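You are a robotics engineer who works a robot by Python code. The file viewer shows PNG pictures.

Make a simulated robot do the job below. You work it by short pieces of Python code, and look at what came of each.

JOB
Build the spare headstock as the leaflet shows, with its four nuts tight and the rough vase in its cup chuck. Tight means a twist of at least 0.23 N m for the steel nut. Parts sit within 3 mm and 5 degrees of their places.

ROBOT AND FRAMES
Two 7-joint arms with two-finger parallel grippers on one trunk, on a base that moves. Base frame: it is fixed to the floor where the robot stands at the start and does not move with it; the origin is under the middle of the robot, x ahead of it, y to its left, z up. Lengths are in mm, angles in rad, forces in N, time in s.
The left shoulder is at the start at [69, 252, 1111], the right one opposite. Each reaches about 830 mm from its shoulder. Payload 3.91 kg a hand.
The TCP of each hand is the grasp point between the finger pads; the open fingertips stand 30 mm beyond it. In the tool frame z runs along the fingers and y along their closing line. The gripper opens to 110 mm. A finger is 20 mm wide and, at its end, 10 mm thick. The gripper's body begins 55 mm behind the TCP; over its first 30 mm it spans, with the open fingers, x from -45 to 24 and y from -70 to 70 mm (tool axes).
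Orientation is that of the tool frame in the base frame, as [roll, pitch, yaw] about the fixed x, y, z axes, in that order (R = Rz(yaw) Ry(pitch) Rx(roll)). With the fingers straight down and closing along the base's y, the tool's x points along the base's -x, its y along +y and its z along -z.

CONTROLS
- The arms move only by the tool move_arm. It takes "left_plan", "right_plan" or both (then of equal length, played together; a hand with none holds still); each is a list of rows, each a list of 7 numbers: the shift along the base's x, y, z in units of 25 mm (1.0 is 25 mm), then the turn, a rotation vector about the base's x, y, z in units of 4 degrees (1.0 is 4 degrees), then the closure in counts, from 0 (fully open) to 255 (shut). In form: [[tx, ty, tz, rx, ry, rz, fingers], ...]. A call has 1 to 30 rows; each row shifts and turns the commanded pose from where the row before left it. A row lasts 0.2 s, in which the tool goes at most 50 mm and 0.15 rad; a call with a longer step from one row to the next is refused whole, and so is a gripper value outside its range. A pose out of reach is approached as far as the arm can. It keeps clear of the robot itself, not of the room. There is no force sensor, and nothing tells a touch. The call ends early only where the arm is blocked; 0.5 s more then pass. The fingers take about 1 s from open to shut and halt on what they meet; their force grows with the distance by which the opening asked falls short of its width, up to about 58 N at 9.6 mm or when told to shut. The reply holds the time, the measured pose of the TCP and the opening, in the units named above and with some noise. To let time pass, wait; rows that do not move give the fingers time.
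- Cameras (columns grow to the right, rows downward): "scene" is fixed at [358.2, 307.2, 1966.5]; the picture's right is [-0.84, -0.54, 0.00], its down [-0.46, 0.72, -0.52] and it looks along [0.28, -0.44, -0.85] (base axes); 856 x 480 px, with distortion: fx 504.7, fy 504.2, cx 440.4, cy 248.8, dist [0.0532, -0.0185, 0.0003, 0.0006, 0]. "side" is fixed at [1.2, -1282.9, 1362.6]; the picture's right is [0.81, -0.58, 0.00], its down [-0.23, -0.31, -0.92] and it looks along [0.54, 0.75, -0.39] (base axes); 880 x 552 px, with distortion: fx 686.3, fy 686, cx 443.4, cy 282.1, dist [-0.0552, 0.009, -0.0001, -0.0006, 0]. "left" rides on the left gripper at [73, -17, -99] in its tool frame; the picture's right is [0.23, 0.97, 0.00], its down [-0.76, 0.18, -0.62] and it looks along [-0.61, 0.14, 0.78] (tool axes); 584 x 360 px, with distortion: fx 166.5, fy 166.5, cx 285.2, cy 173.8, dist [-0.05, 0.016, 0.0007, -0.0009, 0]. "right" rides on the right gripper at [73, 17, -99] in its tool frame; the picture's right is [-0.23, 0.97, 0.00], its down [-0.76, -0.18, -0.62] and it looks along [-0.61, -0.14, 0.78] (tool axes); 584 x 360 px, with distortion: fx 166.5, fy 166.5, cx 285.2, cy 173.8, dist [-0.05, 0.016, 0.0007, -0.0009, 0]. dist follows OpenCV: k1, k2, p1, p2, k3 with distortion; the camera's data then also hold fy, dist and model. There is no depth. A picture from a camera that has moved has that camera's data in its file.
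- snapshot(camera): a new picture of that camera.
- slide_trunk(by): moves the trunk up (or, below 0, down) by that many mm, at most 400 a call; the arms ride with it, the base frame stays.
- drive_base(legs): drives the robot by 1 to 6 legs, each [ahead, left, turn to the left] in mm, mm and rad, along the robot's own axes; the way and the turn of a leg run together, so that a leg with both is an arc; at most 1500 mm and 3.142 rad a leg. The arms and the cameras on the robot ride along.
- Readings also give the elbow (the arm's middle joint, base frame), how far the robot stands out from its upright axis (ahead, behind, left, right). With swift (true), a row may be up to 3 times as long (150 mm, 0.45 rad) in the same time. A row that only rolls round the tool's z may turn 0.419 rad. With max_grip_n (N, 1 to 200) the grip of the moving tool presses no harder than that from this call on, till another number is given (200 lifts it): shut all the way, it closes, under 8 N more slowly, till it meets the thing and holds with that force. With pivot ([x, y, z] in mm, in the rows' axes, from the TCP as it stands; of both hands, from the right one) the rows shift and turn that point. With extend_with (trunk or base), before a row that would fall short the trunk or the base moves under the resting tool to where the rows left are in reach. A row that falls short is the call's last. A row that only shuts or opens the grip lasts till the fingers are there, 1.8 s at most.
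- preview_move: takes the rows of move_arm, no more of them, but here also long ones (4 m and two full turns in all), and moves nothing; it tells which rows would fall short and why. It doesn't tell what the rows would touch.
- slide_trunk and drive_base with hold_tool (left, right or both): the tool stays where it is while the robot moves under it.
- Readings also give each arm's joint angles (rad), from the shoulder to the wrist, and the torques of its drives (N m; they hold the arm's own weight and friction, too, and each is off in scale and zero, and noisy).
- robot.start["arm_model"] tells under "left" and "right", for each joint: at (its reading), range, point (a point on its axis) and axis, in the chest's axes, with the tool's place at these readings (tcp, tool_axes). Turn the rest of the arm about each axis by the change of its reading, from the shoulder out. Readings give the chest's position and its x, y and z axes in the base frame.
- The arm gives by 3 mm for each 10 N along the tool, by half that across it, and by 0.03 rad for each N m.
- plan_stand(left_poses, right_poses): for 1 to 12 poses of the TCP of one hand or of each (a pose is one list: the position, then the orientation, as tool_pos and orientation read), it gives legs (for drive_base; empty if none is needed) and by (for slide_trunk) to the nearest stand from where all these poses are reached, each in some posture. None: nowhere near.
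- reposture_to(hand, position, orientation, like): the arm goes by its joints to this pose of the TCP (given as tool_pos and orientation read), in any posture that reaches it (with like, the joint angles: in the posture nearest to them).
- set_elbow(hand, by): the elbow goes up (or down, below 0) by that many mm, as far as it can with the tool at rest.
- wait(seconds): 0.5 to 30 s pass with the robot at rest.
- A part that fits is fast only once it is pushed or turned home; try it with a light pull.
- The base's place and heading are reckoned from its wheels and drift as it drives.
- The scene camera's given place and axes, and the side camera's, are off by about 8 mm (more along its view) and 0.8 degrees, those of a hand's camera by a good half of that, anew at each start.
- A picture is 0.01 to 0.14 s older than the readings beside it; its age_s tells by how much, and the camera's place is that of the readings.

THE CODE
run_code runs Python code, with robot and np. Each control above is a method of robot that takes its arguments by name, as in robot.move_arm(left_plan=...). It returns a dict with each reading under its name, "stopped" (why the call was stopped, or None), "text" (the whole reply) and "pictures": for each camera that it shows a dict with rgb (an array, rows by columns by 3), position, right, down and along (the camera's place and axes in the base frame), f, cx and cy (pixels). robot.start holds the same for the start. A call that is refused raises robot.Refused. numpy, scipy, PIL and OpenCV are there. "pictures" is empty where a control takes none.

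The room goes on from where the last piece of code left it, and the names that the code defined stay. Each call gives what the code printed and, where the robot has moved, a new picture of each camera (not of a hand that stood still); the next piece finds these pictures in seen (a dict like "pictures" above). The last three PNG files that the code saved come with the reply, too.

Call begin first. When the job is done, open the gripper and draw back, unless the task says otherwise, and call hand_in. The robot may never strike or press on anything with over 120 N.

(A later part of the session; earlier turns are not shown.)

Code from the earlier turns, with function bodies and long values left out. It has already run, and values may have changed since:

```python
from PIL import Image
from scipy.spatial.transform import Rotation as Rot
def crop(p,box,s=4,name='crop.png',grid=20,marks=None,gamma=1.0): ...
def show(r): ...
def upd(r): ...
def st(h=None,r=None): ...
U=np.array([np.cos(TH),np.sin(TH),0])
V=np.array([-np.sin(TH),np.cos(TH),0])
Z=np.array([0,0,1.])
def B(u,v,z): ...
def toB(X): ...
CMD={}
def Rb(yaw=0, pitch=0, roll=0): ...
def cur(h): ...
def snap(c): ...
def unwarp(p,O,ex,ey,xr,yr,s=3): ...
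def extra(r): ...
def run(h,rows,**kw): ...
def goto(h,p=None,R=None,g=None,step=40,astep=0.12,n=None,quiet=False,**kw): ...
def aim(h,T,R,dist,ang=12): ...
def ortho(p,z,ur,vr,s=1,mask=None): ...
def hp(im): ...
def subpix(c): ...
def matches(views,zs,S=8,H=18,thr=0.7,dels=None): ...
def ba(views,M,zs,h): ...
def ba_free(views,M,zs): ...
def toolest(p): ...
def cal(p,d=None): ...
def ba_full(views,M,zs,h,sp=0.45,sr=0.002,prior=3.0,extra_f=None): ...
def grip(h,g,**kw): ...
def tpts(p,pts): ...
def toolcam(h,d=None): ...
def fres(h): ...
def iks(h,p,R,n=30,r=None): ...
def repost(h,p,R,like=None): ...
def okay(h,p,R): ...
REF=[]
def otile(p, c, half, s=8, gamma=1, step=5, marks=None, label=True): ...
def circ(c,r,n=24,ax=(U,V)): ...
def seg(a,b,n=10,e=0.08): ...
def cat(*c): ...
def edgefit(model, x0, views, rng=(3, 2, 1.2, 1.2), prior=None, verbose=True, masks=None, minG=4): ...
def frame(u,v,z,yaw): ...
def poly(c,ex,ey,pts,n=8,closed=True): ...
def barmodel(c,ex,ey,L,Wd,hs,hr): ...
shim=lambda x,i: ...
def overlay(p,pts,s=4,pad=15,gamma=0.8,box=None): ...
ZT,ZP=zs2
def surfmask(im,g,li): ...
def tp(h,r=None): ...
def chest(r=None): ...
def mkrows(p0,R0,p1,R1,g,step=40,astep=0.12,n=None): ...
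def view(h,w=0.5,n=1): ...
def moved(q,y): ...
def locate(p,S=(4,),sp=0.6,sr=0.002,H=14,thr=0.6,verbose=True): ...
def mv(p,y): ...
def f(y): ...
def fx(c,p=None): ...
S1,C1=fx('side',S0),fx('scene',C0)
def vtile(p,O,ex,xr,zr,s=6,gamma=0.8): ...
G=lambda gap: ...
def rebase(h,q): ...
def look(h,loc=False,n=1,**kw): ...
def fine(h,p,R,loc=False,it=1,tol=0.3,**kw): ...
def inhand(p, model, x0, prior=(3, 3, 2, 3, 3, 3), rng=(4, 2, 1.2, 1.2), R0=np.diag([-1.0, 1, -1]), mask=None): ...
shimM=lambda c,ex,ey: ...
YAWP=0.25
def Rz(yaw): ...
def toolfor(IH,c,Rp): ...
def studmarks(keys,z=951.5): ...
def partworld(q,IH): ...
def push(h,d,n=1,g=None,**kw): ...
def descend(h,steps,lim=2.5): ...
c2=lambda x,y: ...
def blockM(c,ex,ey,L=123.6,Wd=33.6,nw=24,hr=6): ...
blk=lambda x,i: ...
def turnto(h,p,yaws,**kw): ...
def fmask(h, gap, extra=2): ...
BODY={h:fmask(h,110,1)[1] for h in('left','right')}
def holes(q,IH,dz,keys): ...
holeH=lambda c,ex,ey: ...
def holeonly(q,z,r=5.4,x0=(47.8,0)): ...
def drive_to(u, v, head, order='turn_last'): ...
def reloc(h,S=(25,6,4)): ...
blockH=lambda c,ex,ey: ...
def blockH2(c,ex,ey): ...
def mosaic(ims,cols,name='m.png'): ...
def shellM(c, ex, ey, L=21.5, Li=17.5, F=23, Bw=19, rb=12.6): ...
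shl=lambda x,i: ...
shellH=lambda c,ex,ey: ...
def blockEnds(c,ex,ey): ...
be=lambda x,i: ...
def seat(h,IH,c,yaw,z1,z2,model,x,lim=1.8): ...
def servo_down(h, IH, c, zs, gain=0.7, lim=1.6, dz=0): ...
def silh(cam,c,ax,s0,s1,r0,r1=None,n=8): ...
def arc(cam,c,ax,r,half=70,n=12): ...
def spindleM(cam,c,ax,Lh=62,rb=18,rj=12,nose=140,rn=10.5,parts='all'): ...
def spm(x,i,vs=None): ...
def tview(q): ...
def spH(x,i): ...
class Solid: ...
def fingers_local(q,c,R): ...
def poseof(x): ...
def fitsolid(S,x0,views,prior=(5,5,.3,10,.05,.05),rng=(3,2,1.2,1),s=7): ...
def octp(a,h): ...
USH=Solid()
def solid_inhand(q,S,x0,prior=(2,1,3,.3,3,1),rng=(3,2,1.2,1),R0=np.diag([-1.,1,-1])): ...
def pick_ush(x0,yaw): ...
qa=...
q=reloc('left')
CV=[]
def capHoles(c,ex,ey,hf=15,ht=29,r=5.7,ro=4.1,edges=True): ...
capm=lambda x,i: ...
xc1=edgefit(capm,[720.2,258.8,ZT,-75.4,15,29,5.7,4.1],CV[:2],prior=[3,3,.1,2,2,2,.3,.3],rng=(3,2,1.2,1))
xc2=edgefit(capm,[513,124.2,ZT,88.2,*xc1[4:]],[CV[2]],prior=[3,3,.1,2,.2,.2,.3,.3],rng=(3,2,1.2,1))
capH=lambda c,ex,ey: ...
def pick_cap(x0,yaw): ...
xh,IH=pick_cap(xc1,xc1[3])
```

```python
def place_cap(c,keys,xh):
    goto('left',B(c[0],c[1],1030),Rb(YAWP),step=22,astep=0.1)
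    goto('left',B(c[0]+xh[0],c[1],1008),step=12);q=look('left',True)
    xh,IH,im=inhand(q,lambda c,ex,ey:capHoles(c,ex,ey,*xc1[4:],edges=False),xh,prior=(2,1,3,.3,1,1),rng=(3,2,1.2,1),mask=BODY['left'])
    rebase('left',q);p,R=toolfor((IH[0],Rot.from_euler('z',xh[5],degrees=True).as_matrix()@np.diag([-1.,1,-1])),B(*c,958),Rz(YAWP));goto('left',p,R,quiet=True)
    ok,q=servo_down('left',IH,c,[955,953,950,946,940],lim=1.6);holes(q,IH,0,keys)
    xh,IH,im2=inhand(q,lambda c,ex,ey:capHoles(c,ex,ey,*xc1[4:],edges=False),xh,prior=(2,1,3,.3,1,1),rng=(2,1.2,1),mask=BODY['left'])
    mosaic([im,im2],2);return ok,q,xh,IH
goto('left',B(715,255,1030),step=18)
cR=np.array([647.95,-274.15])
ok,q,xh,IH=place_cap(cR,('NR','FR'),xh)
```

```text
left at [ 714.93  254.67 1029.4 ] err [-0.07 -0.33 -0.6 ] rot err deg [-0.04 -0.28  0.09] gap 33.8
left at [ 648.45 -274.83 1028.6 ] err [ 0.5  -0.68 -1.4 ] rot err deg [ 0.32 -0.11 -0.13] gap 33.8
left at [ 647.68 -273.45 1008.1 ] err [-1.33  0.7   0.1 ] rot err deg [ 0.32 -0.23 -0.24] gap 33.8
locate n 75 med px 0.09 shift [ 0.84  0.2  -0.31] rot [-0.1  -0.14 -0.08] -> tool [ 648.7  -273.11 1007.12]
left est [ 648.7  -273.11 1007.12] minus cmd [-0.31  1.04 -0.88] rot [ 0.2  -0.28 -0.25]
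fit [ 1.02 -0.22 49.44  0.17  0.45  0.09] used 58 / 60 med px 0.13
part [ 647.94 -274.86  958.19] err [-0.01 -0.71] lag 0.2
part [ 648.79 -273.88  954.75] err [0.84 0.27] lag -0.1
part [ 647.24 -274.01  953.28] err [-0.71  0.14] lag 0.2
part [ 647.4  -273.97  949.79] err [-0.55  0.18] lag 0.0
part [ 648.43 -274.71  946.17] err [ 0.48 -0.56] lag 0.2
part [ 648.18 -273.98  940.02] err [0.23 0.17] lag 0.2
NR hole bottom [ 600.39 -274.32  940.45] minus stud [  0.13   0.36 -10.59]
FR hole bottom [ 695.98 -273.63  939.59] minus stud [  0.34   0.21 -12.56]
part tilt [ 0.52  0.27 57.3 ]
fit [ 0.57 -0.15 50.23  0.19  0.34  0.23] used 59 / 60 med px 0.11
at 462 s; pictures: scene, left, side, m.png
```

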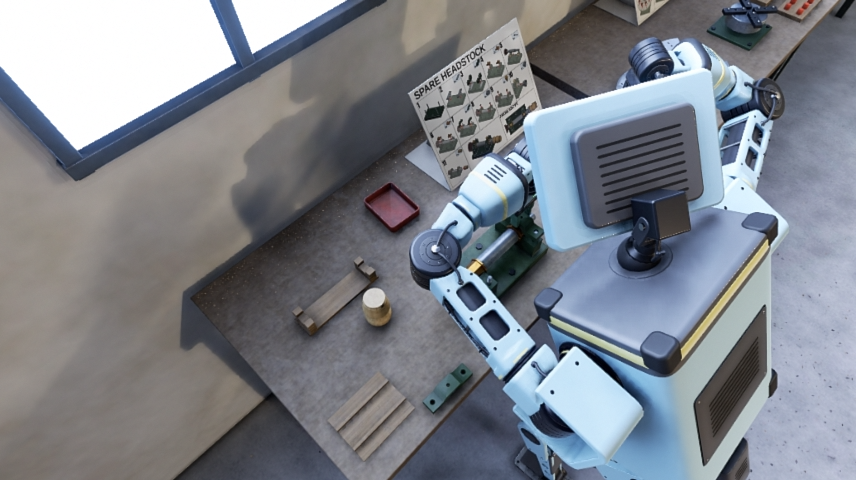

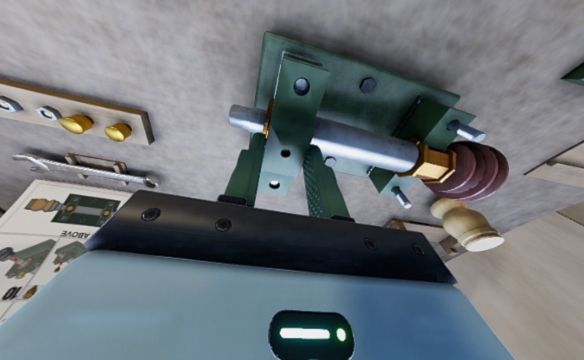

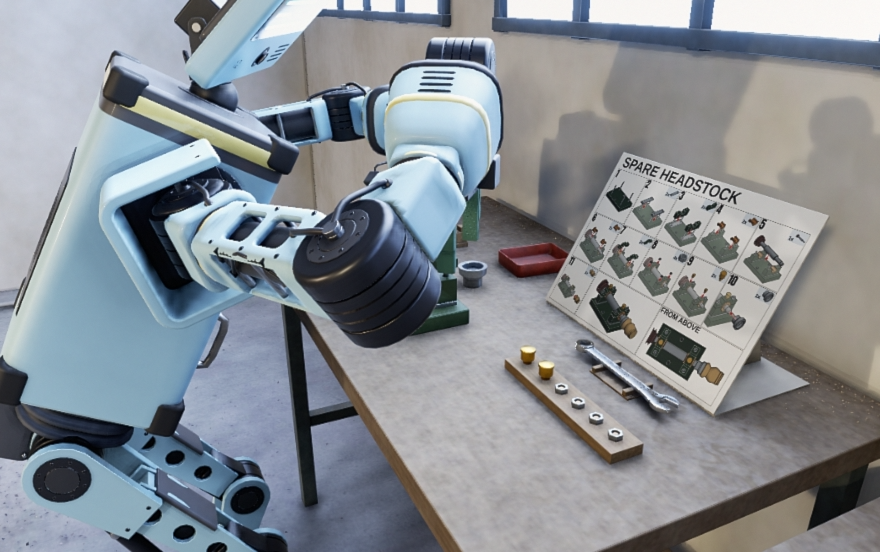

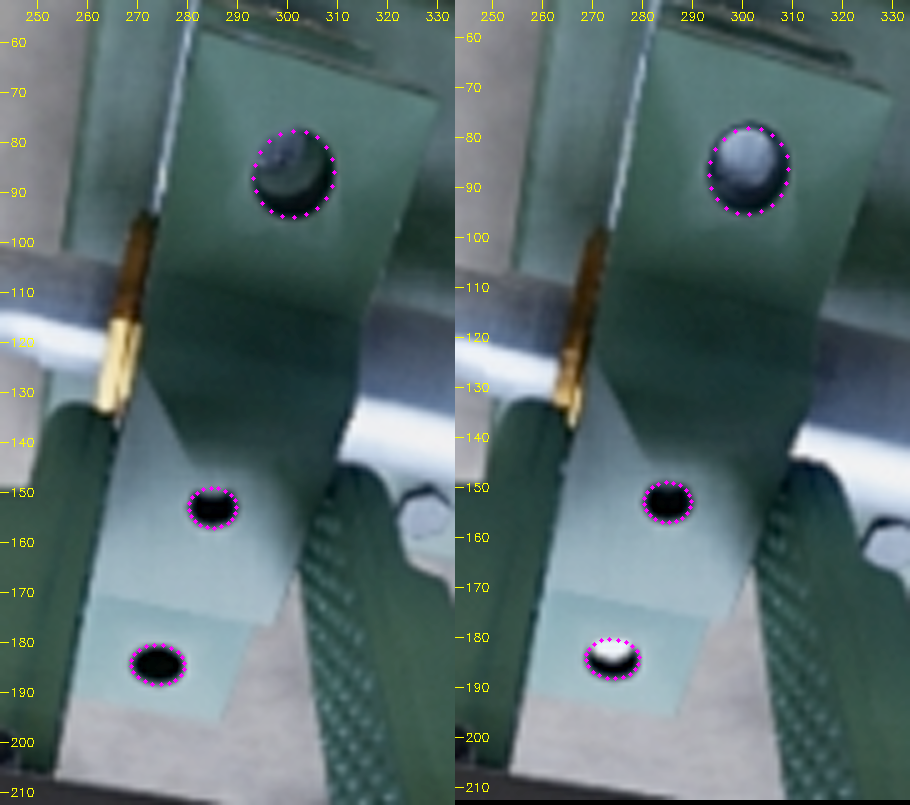

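```python
IH=(np.array([0.9,-0.2,49.6]),IH[1])
ok,q=servo_down('left',IH,cR,[934,931,927.5,924.5,923],lim=1.6,gain=0.5)
if toB(partworld(q,IH)[0])[2]<926:
    grip('left',G(46));goto('left',cur('left')[0]+Z*30,step=12);q=look('left',True,n=2)
    xcR=edgefit(lambda x,i:capHoles(*frame(*x[:4]),*xc1[4:]),[*cR,920.5,YAWP],[q],prior=[2,2,3,1],rng=(2,1.2,1),masks=[fmask('left',46)[0]])
    Image.fromarray(overlay(q,capHoles(*frame(*xcR[:4]),*xc1[4:])[0],6,25)).save('ih.png')
```

```text
part [ 648.29 -273.95  939.89] err [0.34 0.2 ] lag 0.2
part [ 648.47 -273.95  934.34] err [0.52 0.2 ] lag 0.6
part [ 647.9  -274.55  930.83] err [-0.05 -0.4 ] lag 0.4
part [ 647.44 -273.92  927.3 ] err [-0.51  0.23] lag 0.2
part [ 647.6  -273.89  924.75] err [-0.35  0.26] lag 0.5
part [ 647.75 -273.96  923.25] err [-0.2   0.19] lag 0.7
left gap 46.0
left at [ 648.16 -275.49 1003.4 ] err [-0.8  -1.8   1.26] rot err deg [-0.09  0.17  0.07] gap 46.0
locate n 82 med px 0.10 shift [ 0.78  1.17 -0.2 ] rot [ 0.   -0.11  0.02] -> tool [ 649.1  -274.68 1002.76]
left est [ 649.1  -274.68 1002.76] minus cmd [ 0.14 -0.99  0.62] rot [-0.11  0.08  0.16]
fit [ 647.66 -274.06  921.52    0.14] used 83 / 90 med px 0.27
at 470 s; pictures: scene, left, side, ih.png
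```

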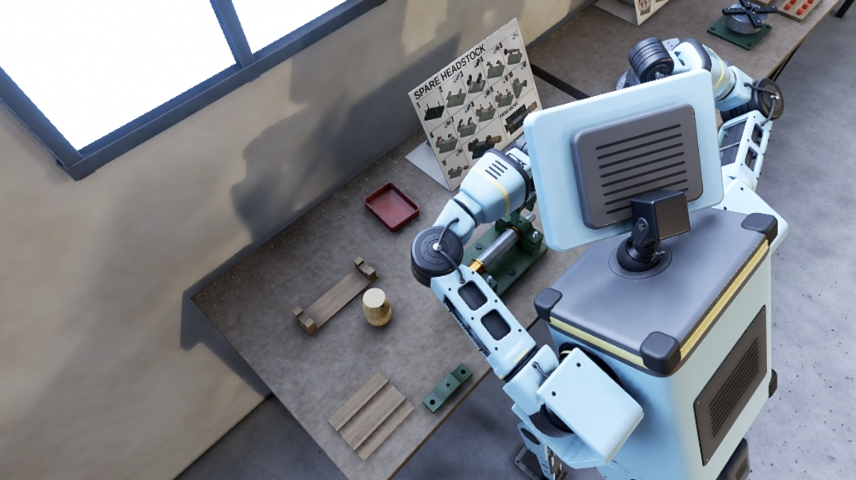

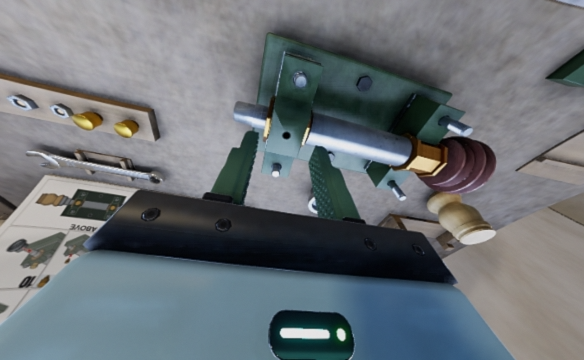

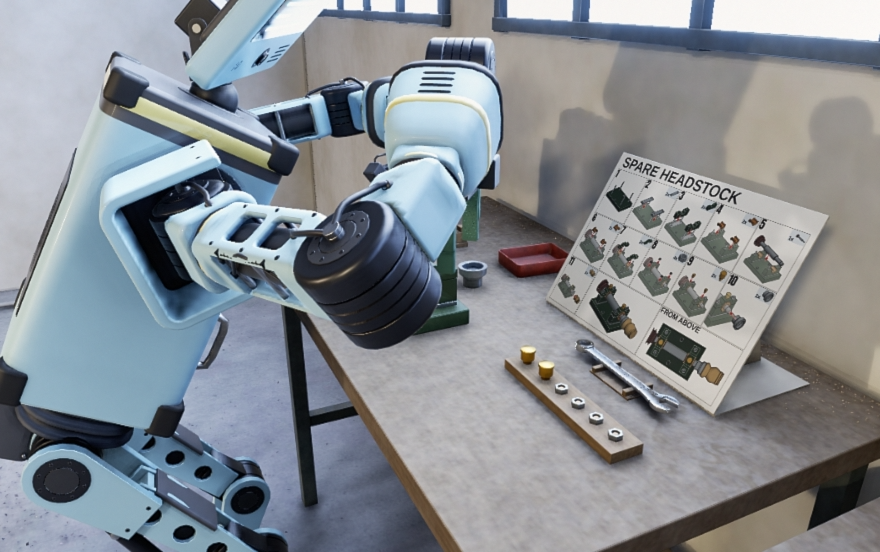

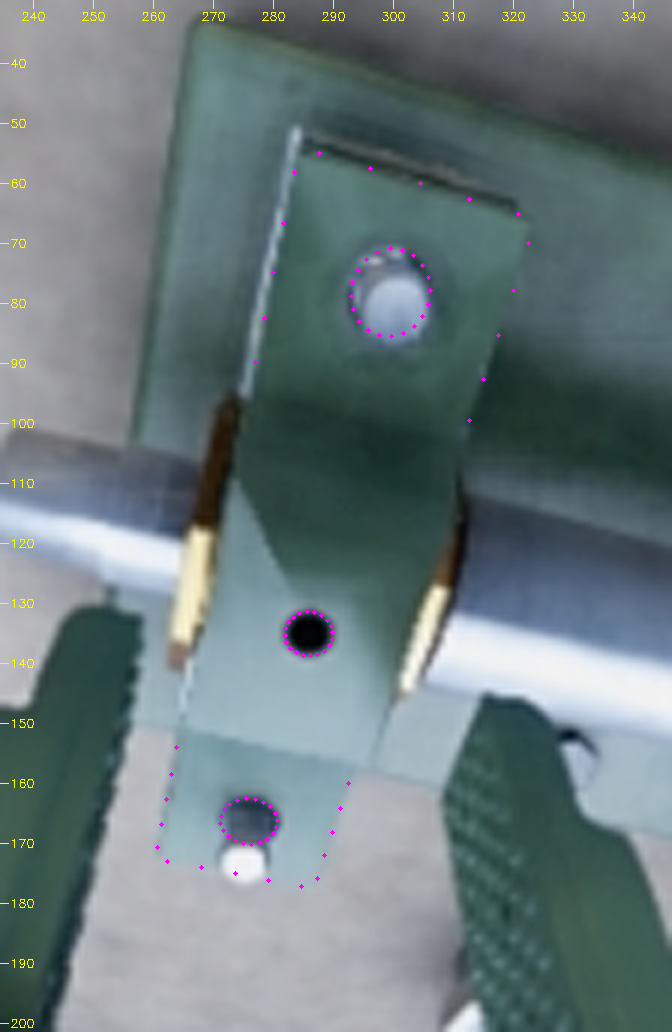

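```python
goto('left',B(640,-200,1040),Rb(0));goto('left',B(600,60,1030),Rb(-50))
def trunk(by):
    r=upd(robot.slide_trunk(by=float(by)));print(extra(r));CMD.clear();st();return r
trunk(110)
goto('left',B(560,120,1020),Rb(-91.9))
if okay('left',B(513,124.5,884),Rb(-91.9)):
    xh,IH=pick_cap(xc2,-91.9)
st('left')
```

```text
left at [ 637.66 -202.18 1040.5 ] err [-2.34 -2.18  0.5 ] rot err deg [-0.21  0.06  0.52] gap 46.0
left at [ 598.49   58.24 1031.4 ] err [-1.51 -1.76  1.4 ] rot err deg [-0.09  0.19  0.33] gap 46.0
[]
left pos [600.6, -54.3, 1140.1] ori [-3.141, -0.005, 2.092] gap 46.0 
   q [1.637, 0.923, -1.018, 2.171, 1.717, -1.972, 0.386] tau [14.26, 2.33, 7.39, -0.08, 0.22, 0.03, -0.06] elb [535.5, 217.5, 1206.8]
right pos [478.4, -649.7, 1206.3] ori [-3.139, -0.002, 2.263] gap 109.8 
   q [1.937, 1.236, -1.164, 2.053, -1.272, 2.009, -1.559] tau [11.72, -1.05, 6.25, -0.56, -0.04, 0.23, -0.07] elb [249.5, -804.8, 1257.5]
   t 474.9 base [198.8, -225.6, -0.184] chest [205.4, -228.9, 1236.7] [0.9524, -0.1801, -0.246] [-485.0, 29.0]
left at [ 559.01  119.99 1020.7 ] err [-0.99 -0.01  0.7 ] rot err deg [-0.23 -0.03 -0.17] gap 46.0
left est [512.92 124.44 914.77] minus cmd [-0.2  -0.08 -0.23] rot [-0.26  0.   -0.17]
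left est [513.18 124.76 914.79] minus cmd [ 0.07  0.24 -0.21] rot [ 0.17 -0.37  0.35]
fit [513.03 124.7  839.95 -91.77  16.12  29.06   5.7    3.88] used 89 / 90 med px 0.10
left at [514.11 123.59 886.7 ] err [ 1.08 -1.11  0.75] rot err deg [ 0.13  0.32 -0.36] gap 57.8
left gap 34.1
left est [513.97 123.48 886.19] minus cmd [ 0.94 -1.22  0.23] rot [ 0.12  0.26 -0.18]
fit [ 0.17 -0.21 46.18  0.05 -0.02 -0.17] used 90 / 90 med px 0.11
left at [513.6 123.6 901.3] err [ 0.57 -1.1   1.35] rot err deg [ 0.12  0.26 -0.24] gap 34.1
left est [513.5  123.75 901.04] minus cmd [ 0.47 -0.95  1.08] rot [ 0.11  0.3  -0.23]
fit [ 0.2  -0.22 46.07  0.07  0.13 -0.14] used 87 / 90 med px 0.12
left pos [527.8, 24.0, 901.4] ori [-3.137, -0.002, 1.353] gap 34.1 
   q [1.171, 1.306, -1.417, 2.386, 1.11, -1.377, -0.487] tau [9.77, 6.14, 7.27, 3.79, 0.1, 0.11, 0.01] elb [421.4, 304.5, 1166.0]
   t 484.5 base [198.7, -225.6, -0.184] chest [204.6, -229.9, 1235.8] [0.9522, -0.1802, -0.2465] [-485.0, 29.0]
at 484 s; pictures: scene, right, left, side, m.png
```

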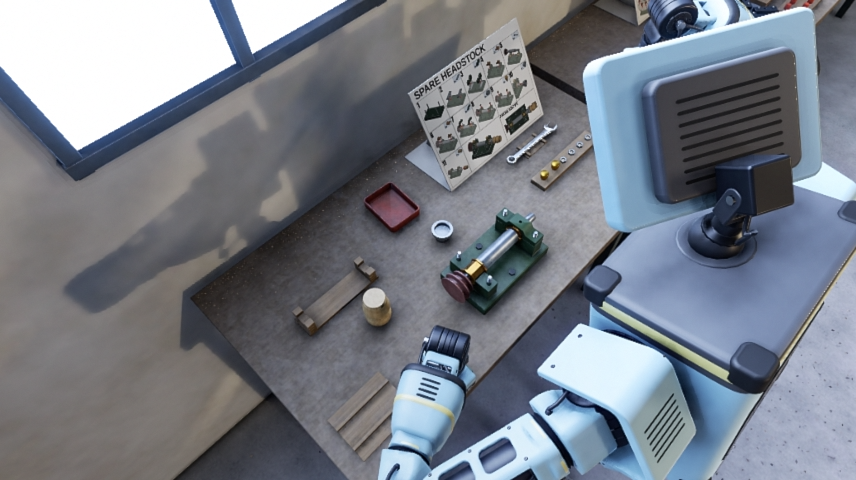

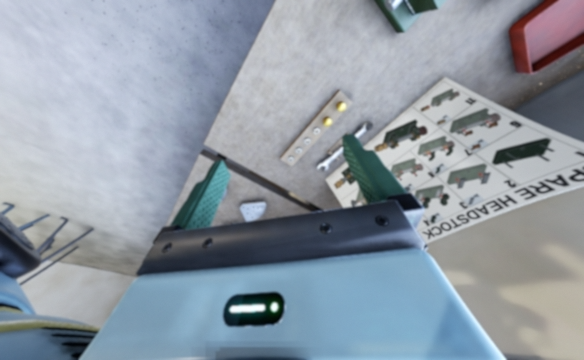

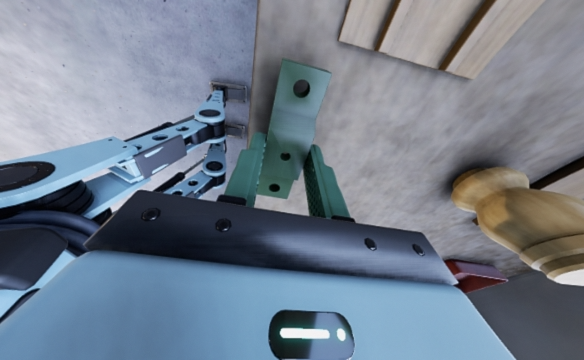

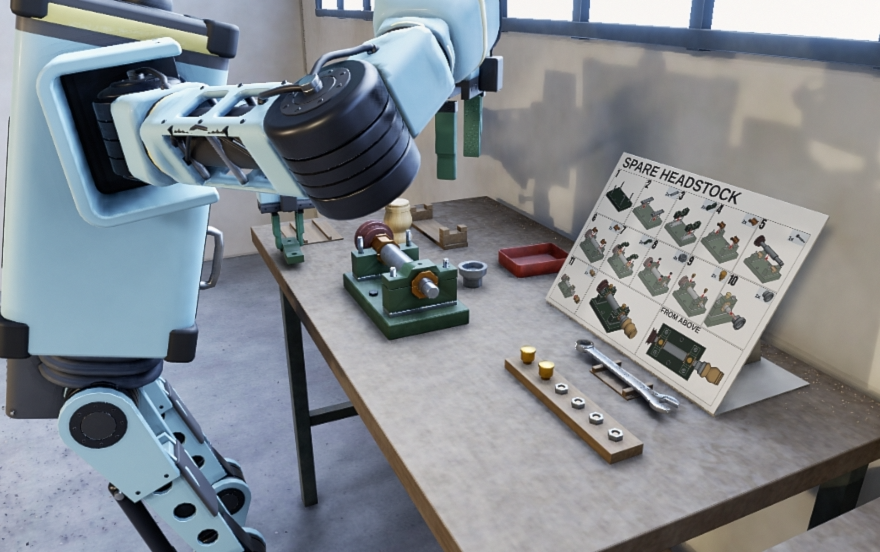

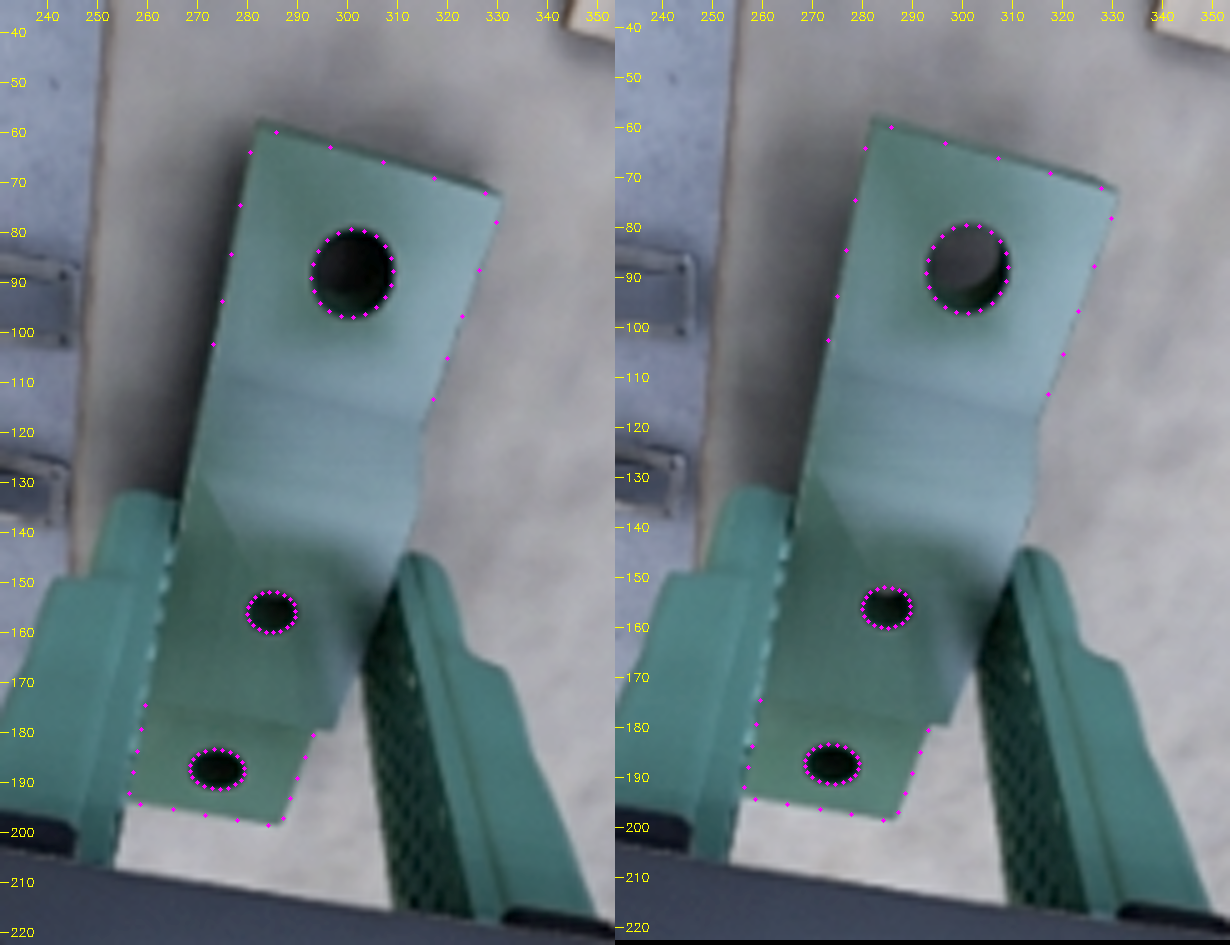

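```python
goto('left',B(570,120,1030),step=18)
cL=np.array([647.5,-104.5])
ok,q,xh,IH=place_cap(cL,('NL','FL'),xh)
```

```text
left at [ 569.75  119.64 1031.7 ] err [-0.25 -0.36  1.7 ] rot err deg [ 0.01  0.38 -0.19] gap 34.1
left at [ 648.41 -103.49 1029.5 ] err [ 0.91  1.01 -0.5 ] rot err deg [-0.43 -0.17 -0.24] gap 34.1
left at [ 646.78 -104.6  1009.2 ] err [-0.92 -0.1   1.2 ] rot err deg [-0.43 -0.17 -0.36] gap 34.1
locate n 43 med px 0.07 shift [ 0.82  0.05 -0.26] rot [-0.02 -0.11 -0.01] -> tool [ 647.63 -104.2  1009.51]
left est [ 647.63 -104.2  1009.51] minus cmd [-0.07  0.3   1.51] rot [-0.48 -0.31 -0.36]
fit [ 0.47 -0.24 45.71  0.01  0.29 -0.1 ] used 58 / 60 med px 0.13
part [ 648.25 -105.39  957.58] err [ 0.75 -0.89] lag -0.4
part [ 647.93 -104.11  955.36] err [0.43 0.39] lag -0.1
part [ 647.38 -104.64  952.64] err [-0.12 -0.14] lag -0.4
part [ 647.49 -104.56  950.5 ] err [-0.01 -0.06] lag 0.1
part [ 647.79 -104.73  946.14] err [ 0.29 -0.23] lag 0.2
part [ 646.68 -104.65  939.6 ] err [-0.82 -0.15] lag -0.2
NL hole bottom [ 598.88 -105.06  940.07] minus stud [ -0.8    0.   -11.47]
FL hole bottom [ 694.47 -104.24  939.13] minus stud [ -0.78   0.48 -12.32]
part tilt [ 0.56 -0.06 57.3 ]
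fit [ 0.35 -0.22 46.04 -0.01  0.22 -0.01] used 59 / 60 med px 0.12
at 498 s; pictures: scene, left, side, m.png
```

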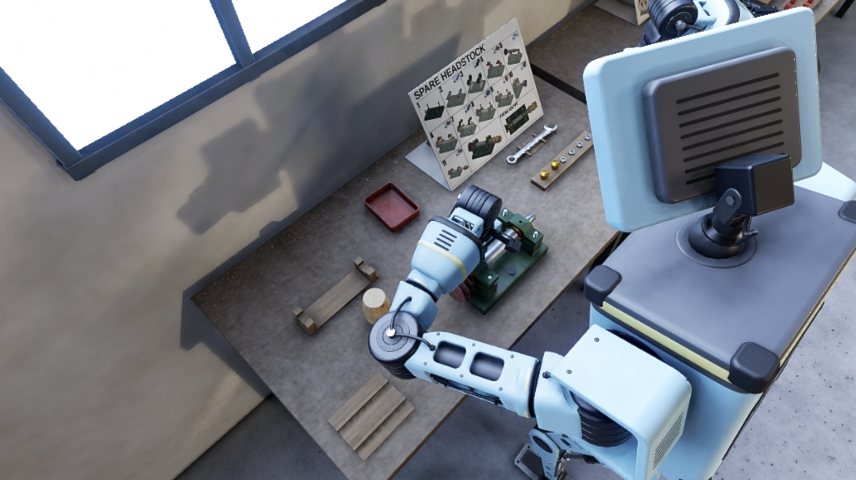

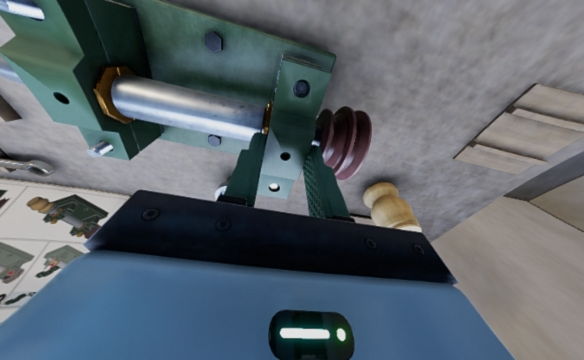

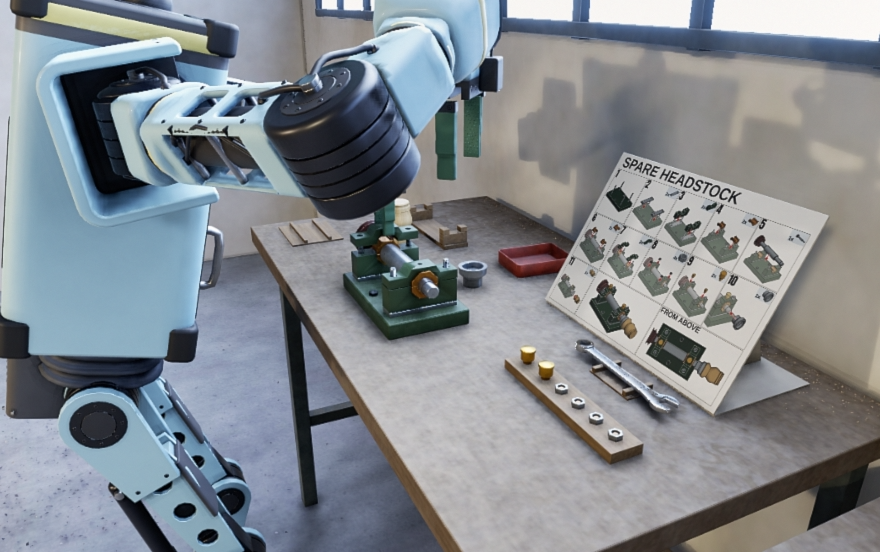

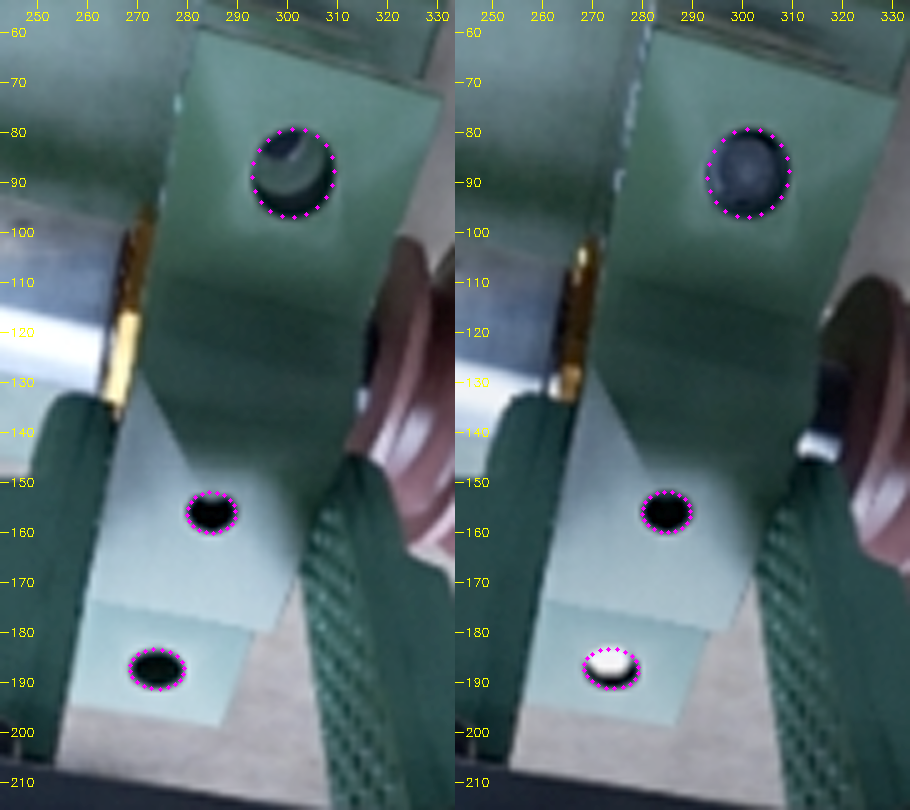

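```python
ok,q=servo_down('left',IH,cL,[934,931,928,926.8],lim=1.6,gain=0.5)
if toB(partworld(q,IH)[0])[2]<929:
    grip('left',G(42));goto('left',cur('left')[0]+Z*30,step=12);q=look('left',True,n=2)
    xcL=edgefit(lambda x,i:capHoles(*frame(*x[:4]),*xc1[4:]),[*cL,921,YAWP],[q],prior=[2,2,3,1],rng=(2,1.2,1),masks=[fmask('left',42)[0]])
    goto('left',B(660,-190,1020),Rb(0),g=0);goto('left',B(670,-175,990),Rb(0));qa=look('left',True,n=3)
    mosaic([vtile(qa,B(0,-121.5,0),U,(575,720),(865,965),6),vtile(qa,B(0,-257,0),U,(575,720),(865,965),6),vtile(fx('side'),B(0,-291,0),U,(575,720),(865,965),6)],2)
```

```text
part [ 646.81 -104.8   939.43] err [-0.69 -0.3 ] lag -0.0
part [ 647.37 -104.71  933.61] err [-0.13 -0.21] lag -0.4
part [ 647.01 -104.72  931.47] err [-0.49 -0.22] lag 0.1
part [ 647.74 -104.4   928.27] err [0.24 0.1 ] lag 0.3
part [ 647.82 -104.17  926.73] err [0.32 0.33] lag 0.3
left gap 42.7
left at [ 648.04 -104.77 1001.9 ] err [ 0.5  -1.28 -0.6 ] rot err deg [0.03 0.29 0.32] gap 42.3
locate n 48 med px 0.07 shift [ 0.01  0.24 -0.24] rot [-0.02 -0.02 -0.05] -> tool [ 648.37 -104.29 1002.43]
left est [ 648.37 -104.29 1002.43] minus cmd [ 0.83 -0.8  -0.07] rot [0.13 0.31 0.31]
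fit [ 648.12 -104.33  920.54    0.27] used 82 / 90 med px 0.15
left at [ 659.96 -190.23 1021.3 ] err [-0.04 -0.23  1.3 ] rot err deg [0.21 0.57 0.06] gap 109.9
left at [ 671.09 -175.06  990.2 ] err [ 1.09 -0.06  0.2 ] rot err deg [0.09 0.46 0.07] gap 109.9
locate n 68 med px 0.05 shift [ 0.01 -0.15 -0.42] rot [-0.11 -0.03 -0.09] -> tool [ 670.41 -175.4   989.64]
left est [ 670.41 -175.4   989.64] minus cmd [ 0.41 -0.4  -0.36] rot [-0.01  0.45 -0.08]
at 507 s; pictures: scene, left, side, m.png
```

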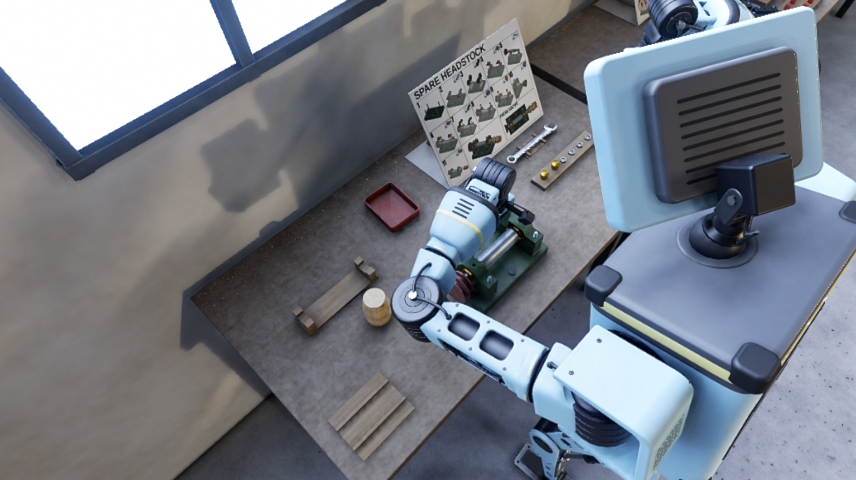

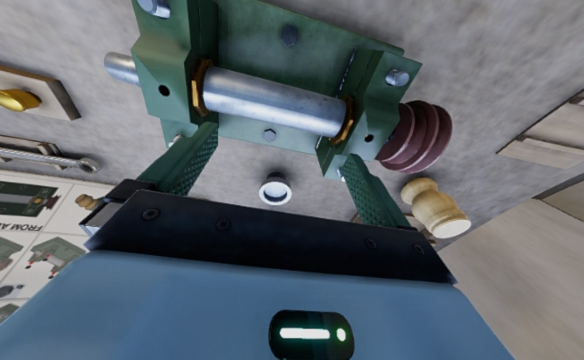

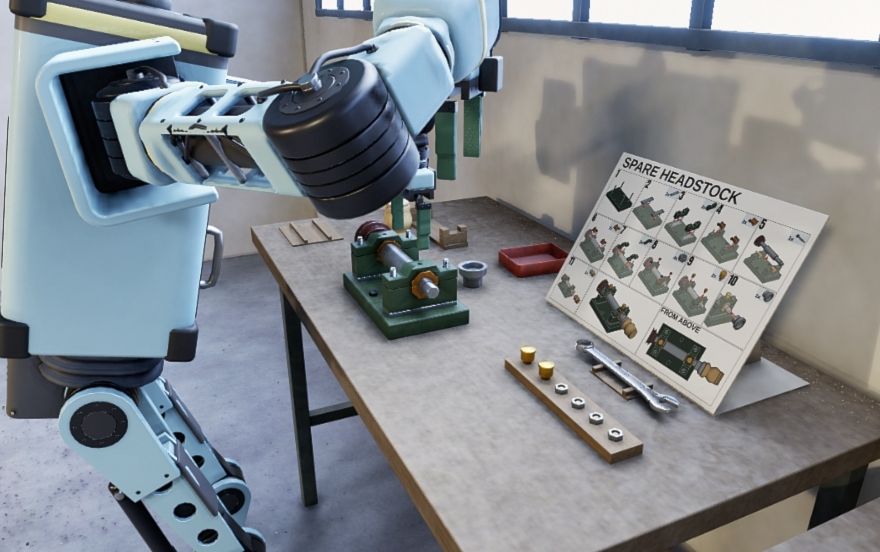

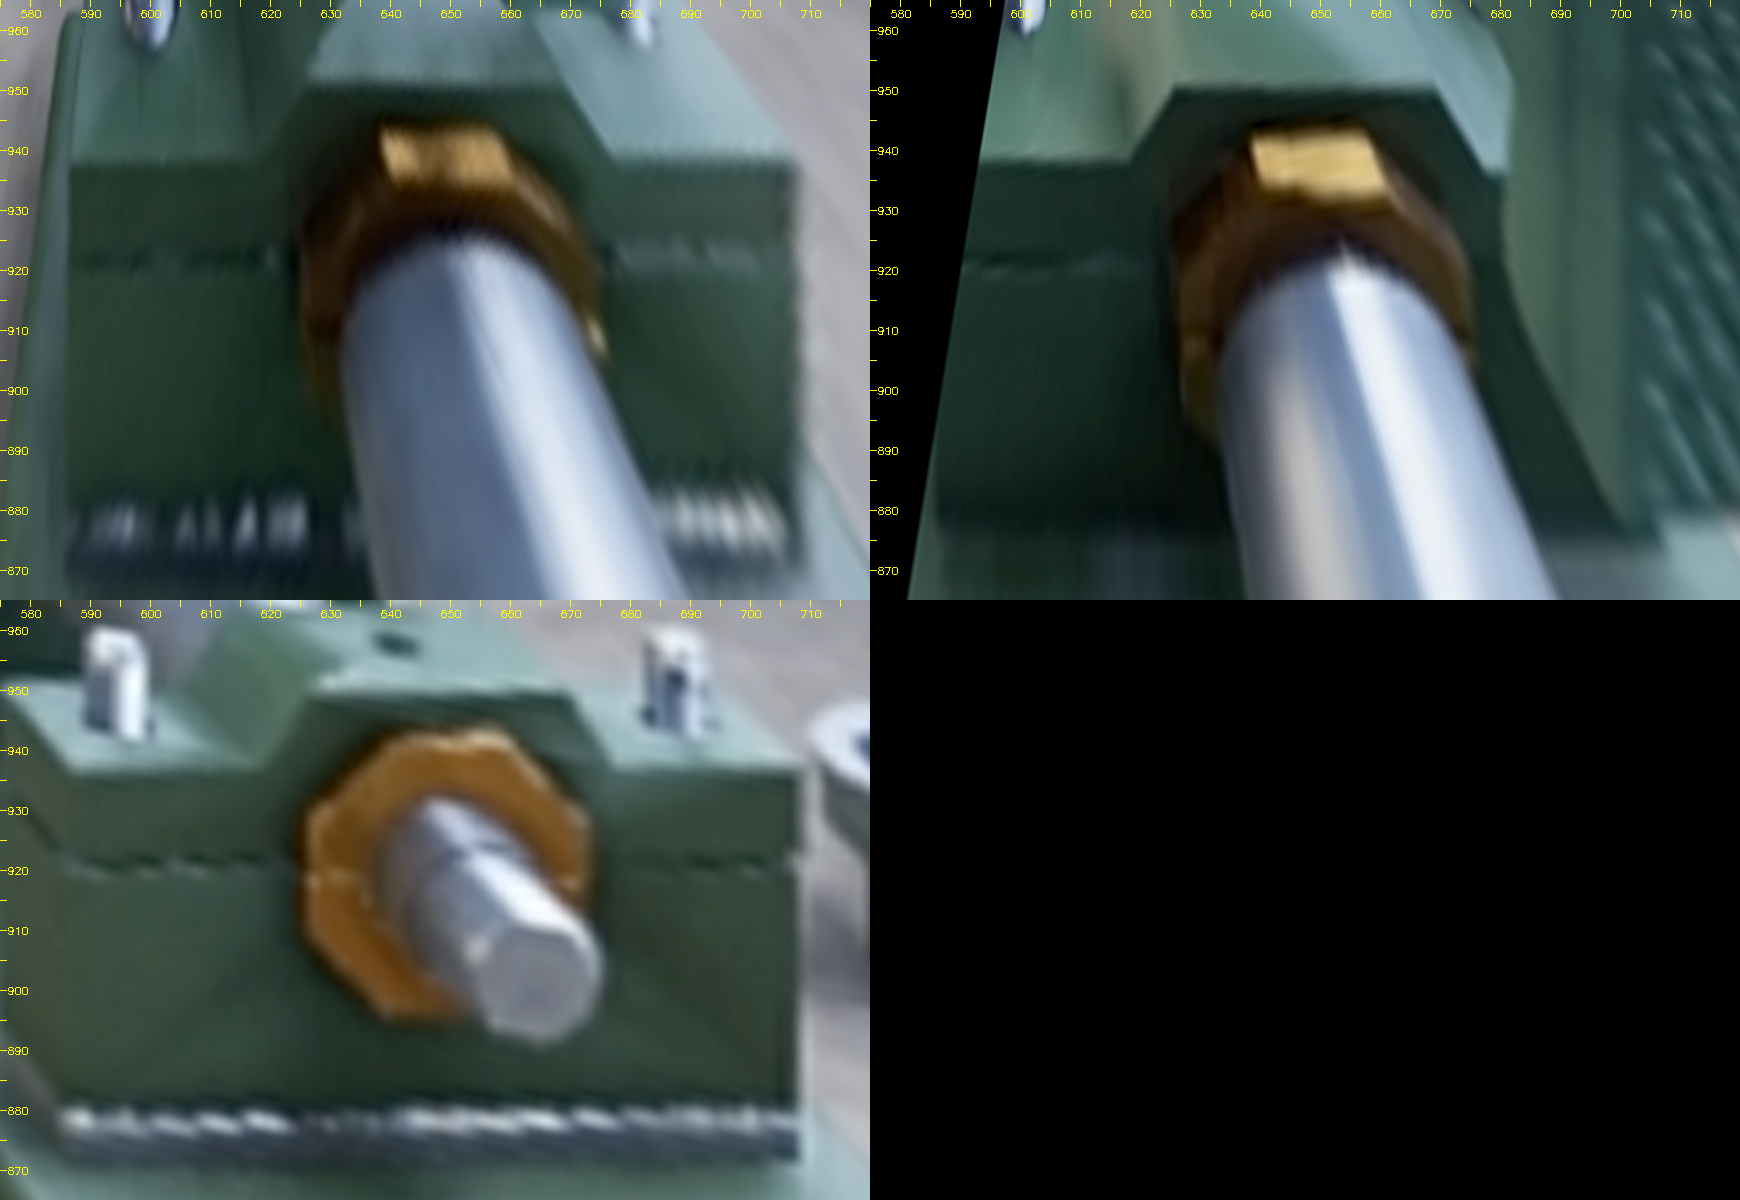

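```python
goto('left',B(620,150,1100),Rb(0))
goto('right',B(690,-600,1050),Rb(-60));NV=[]
for p,R in [(B(728,-640,960),Rb(-90)),(B(728,-585,925),Rb(-90)),(B(728,-680,925),Rb(-90)),(B(735,-600,925),Rb(-30)),(B(735,-520,935),Rb(-30))]:
    if okay('right',p,R): goto('right',p,R);NV.append(view('right',n=3))
mosaic([otile(p,(728,-600,866),(22,130),7,gamma=1) for p in NV]+[otile(S1,(728,-600,866),(22,130),7)],1);st('right')
```

```text
left at [ 620.88  148.41 1099.1 ] err [ 0.88 -1.59 -0.9 ] rot err deg [ 0.02  0.46 -0.11] gap 109.9
right at [ 691.71 -601.41 1048.2 ] err [ 1.71 -1.41 -1.8 ] rot err deg [ 0.15  0.19 -0.04] gap 109.8
right at [ 729.41 -641.42  959.7 ] err [ 1.41 -1.42 -0.3 ] rot err deg [-0.29 -0.03 -0.  ] gap 109.8
right at [ 730.94 -585.31  925.  ] err [ 2.94 -0.31 -0.  ] rot err deg [-0.4  -0.15  0.11] gap 109.8
right at [ 729.   -678.82  924.7 ] err [ 1.    1.18 -0.3 ] rot err deg [-0.06 -0.03  0.11] gap 109.8
right at [ 735.55 -599.81  923.9 ] err [ 0.55  0.19 -1.1 ] rot err deg [-0.23 -0.33 -0.24] gap 109.8
right at [ 735.17 -519.04  933.8 ] err [ 0.17  0.96 -1.2 ] rot err deg [-0.28 -0.3  -0.01] gap 109.8
right pos [629.7, -648.0, 934.4] ori [-3.141, 0.007, 2.44] gap 109.8 
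   q [1.501, 0.911, -1.447, 1.58, -1.768, 1.447, -1.955] tau [16.51, 2.49, 7.34, 2.0, -0.03, 0.04, -0.07] elb [348.6, -763.0, 1166.4]
   t 520.0 base [198.7, -225.6, -0.184] chest [203.7, -229.5, 1238.2] [0.9537, -0.1804, -0.2407] [-485.0, 29.0]
at 520 s; pictures: scene, right, left, side, m.png
```

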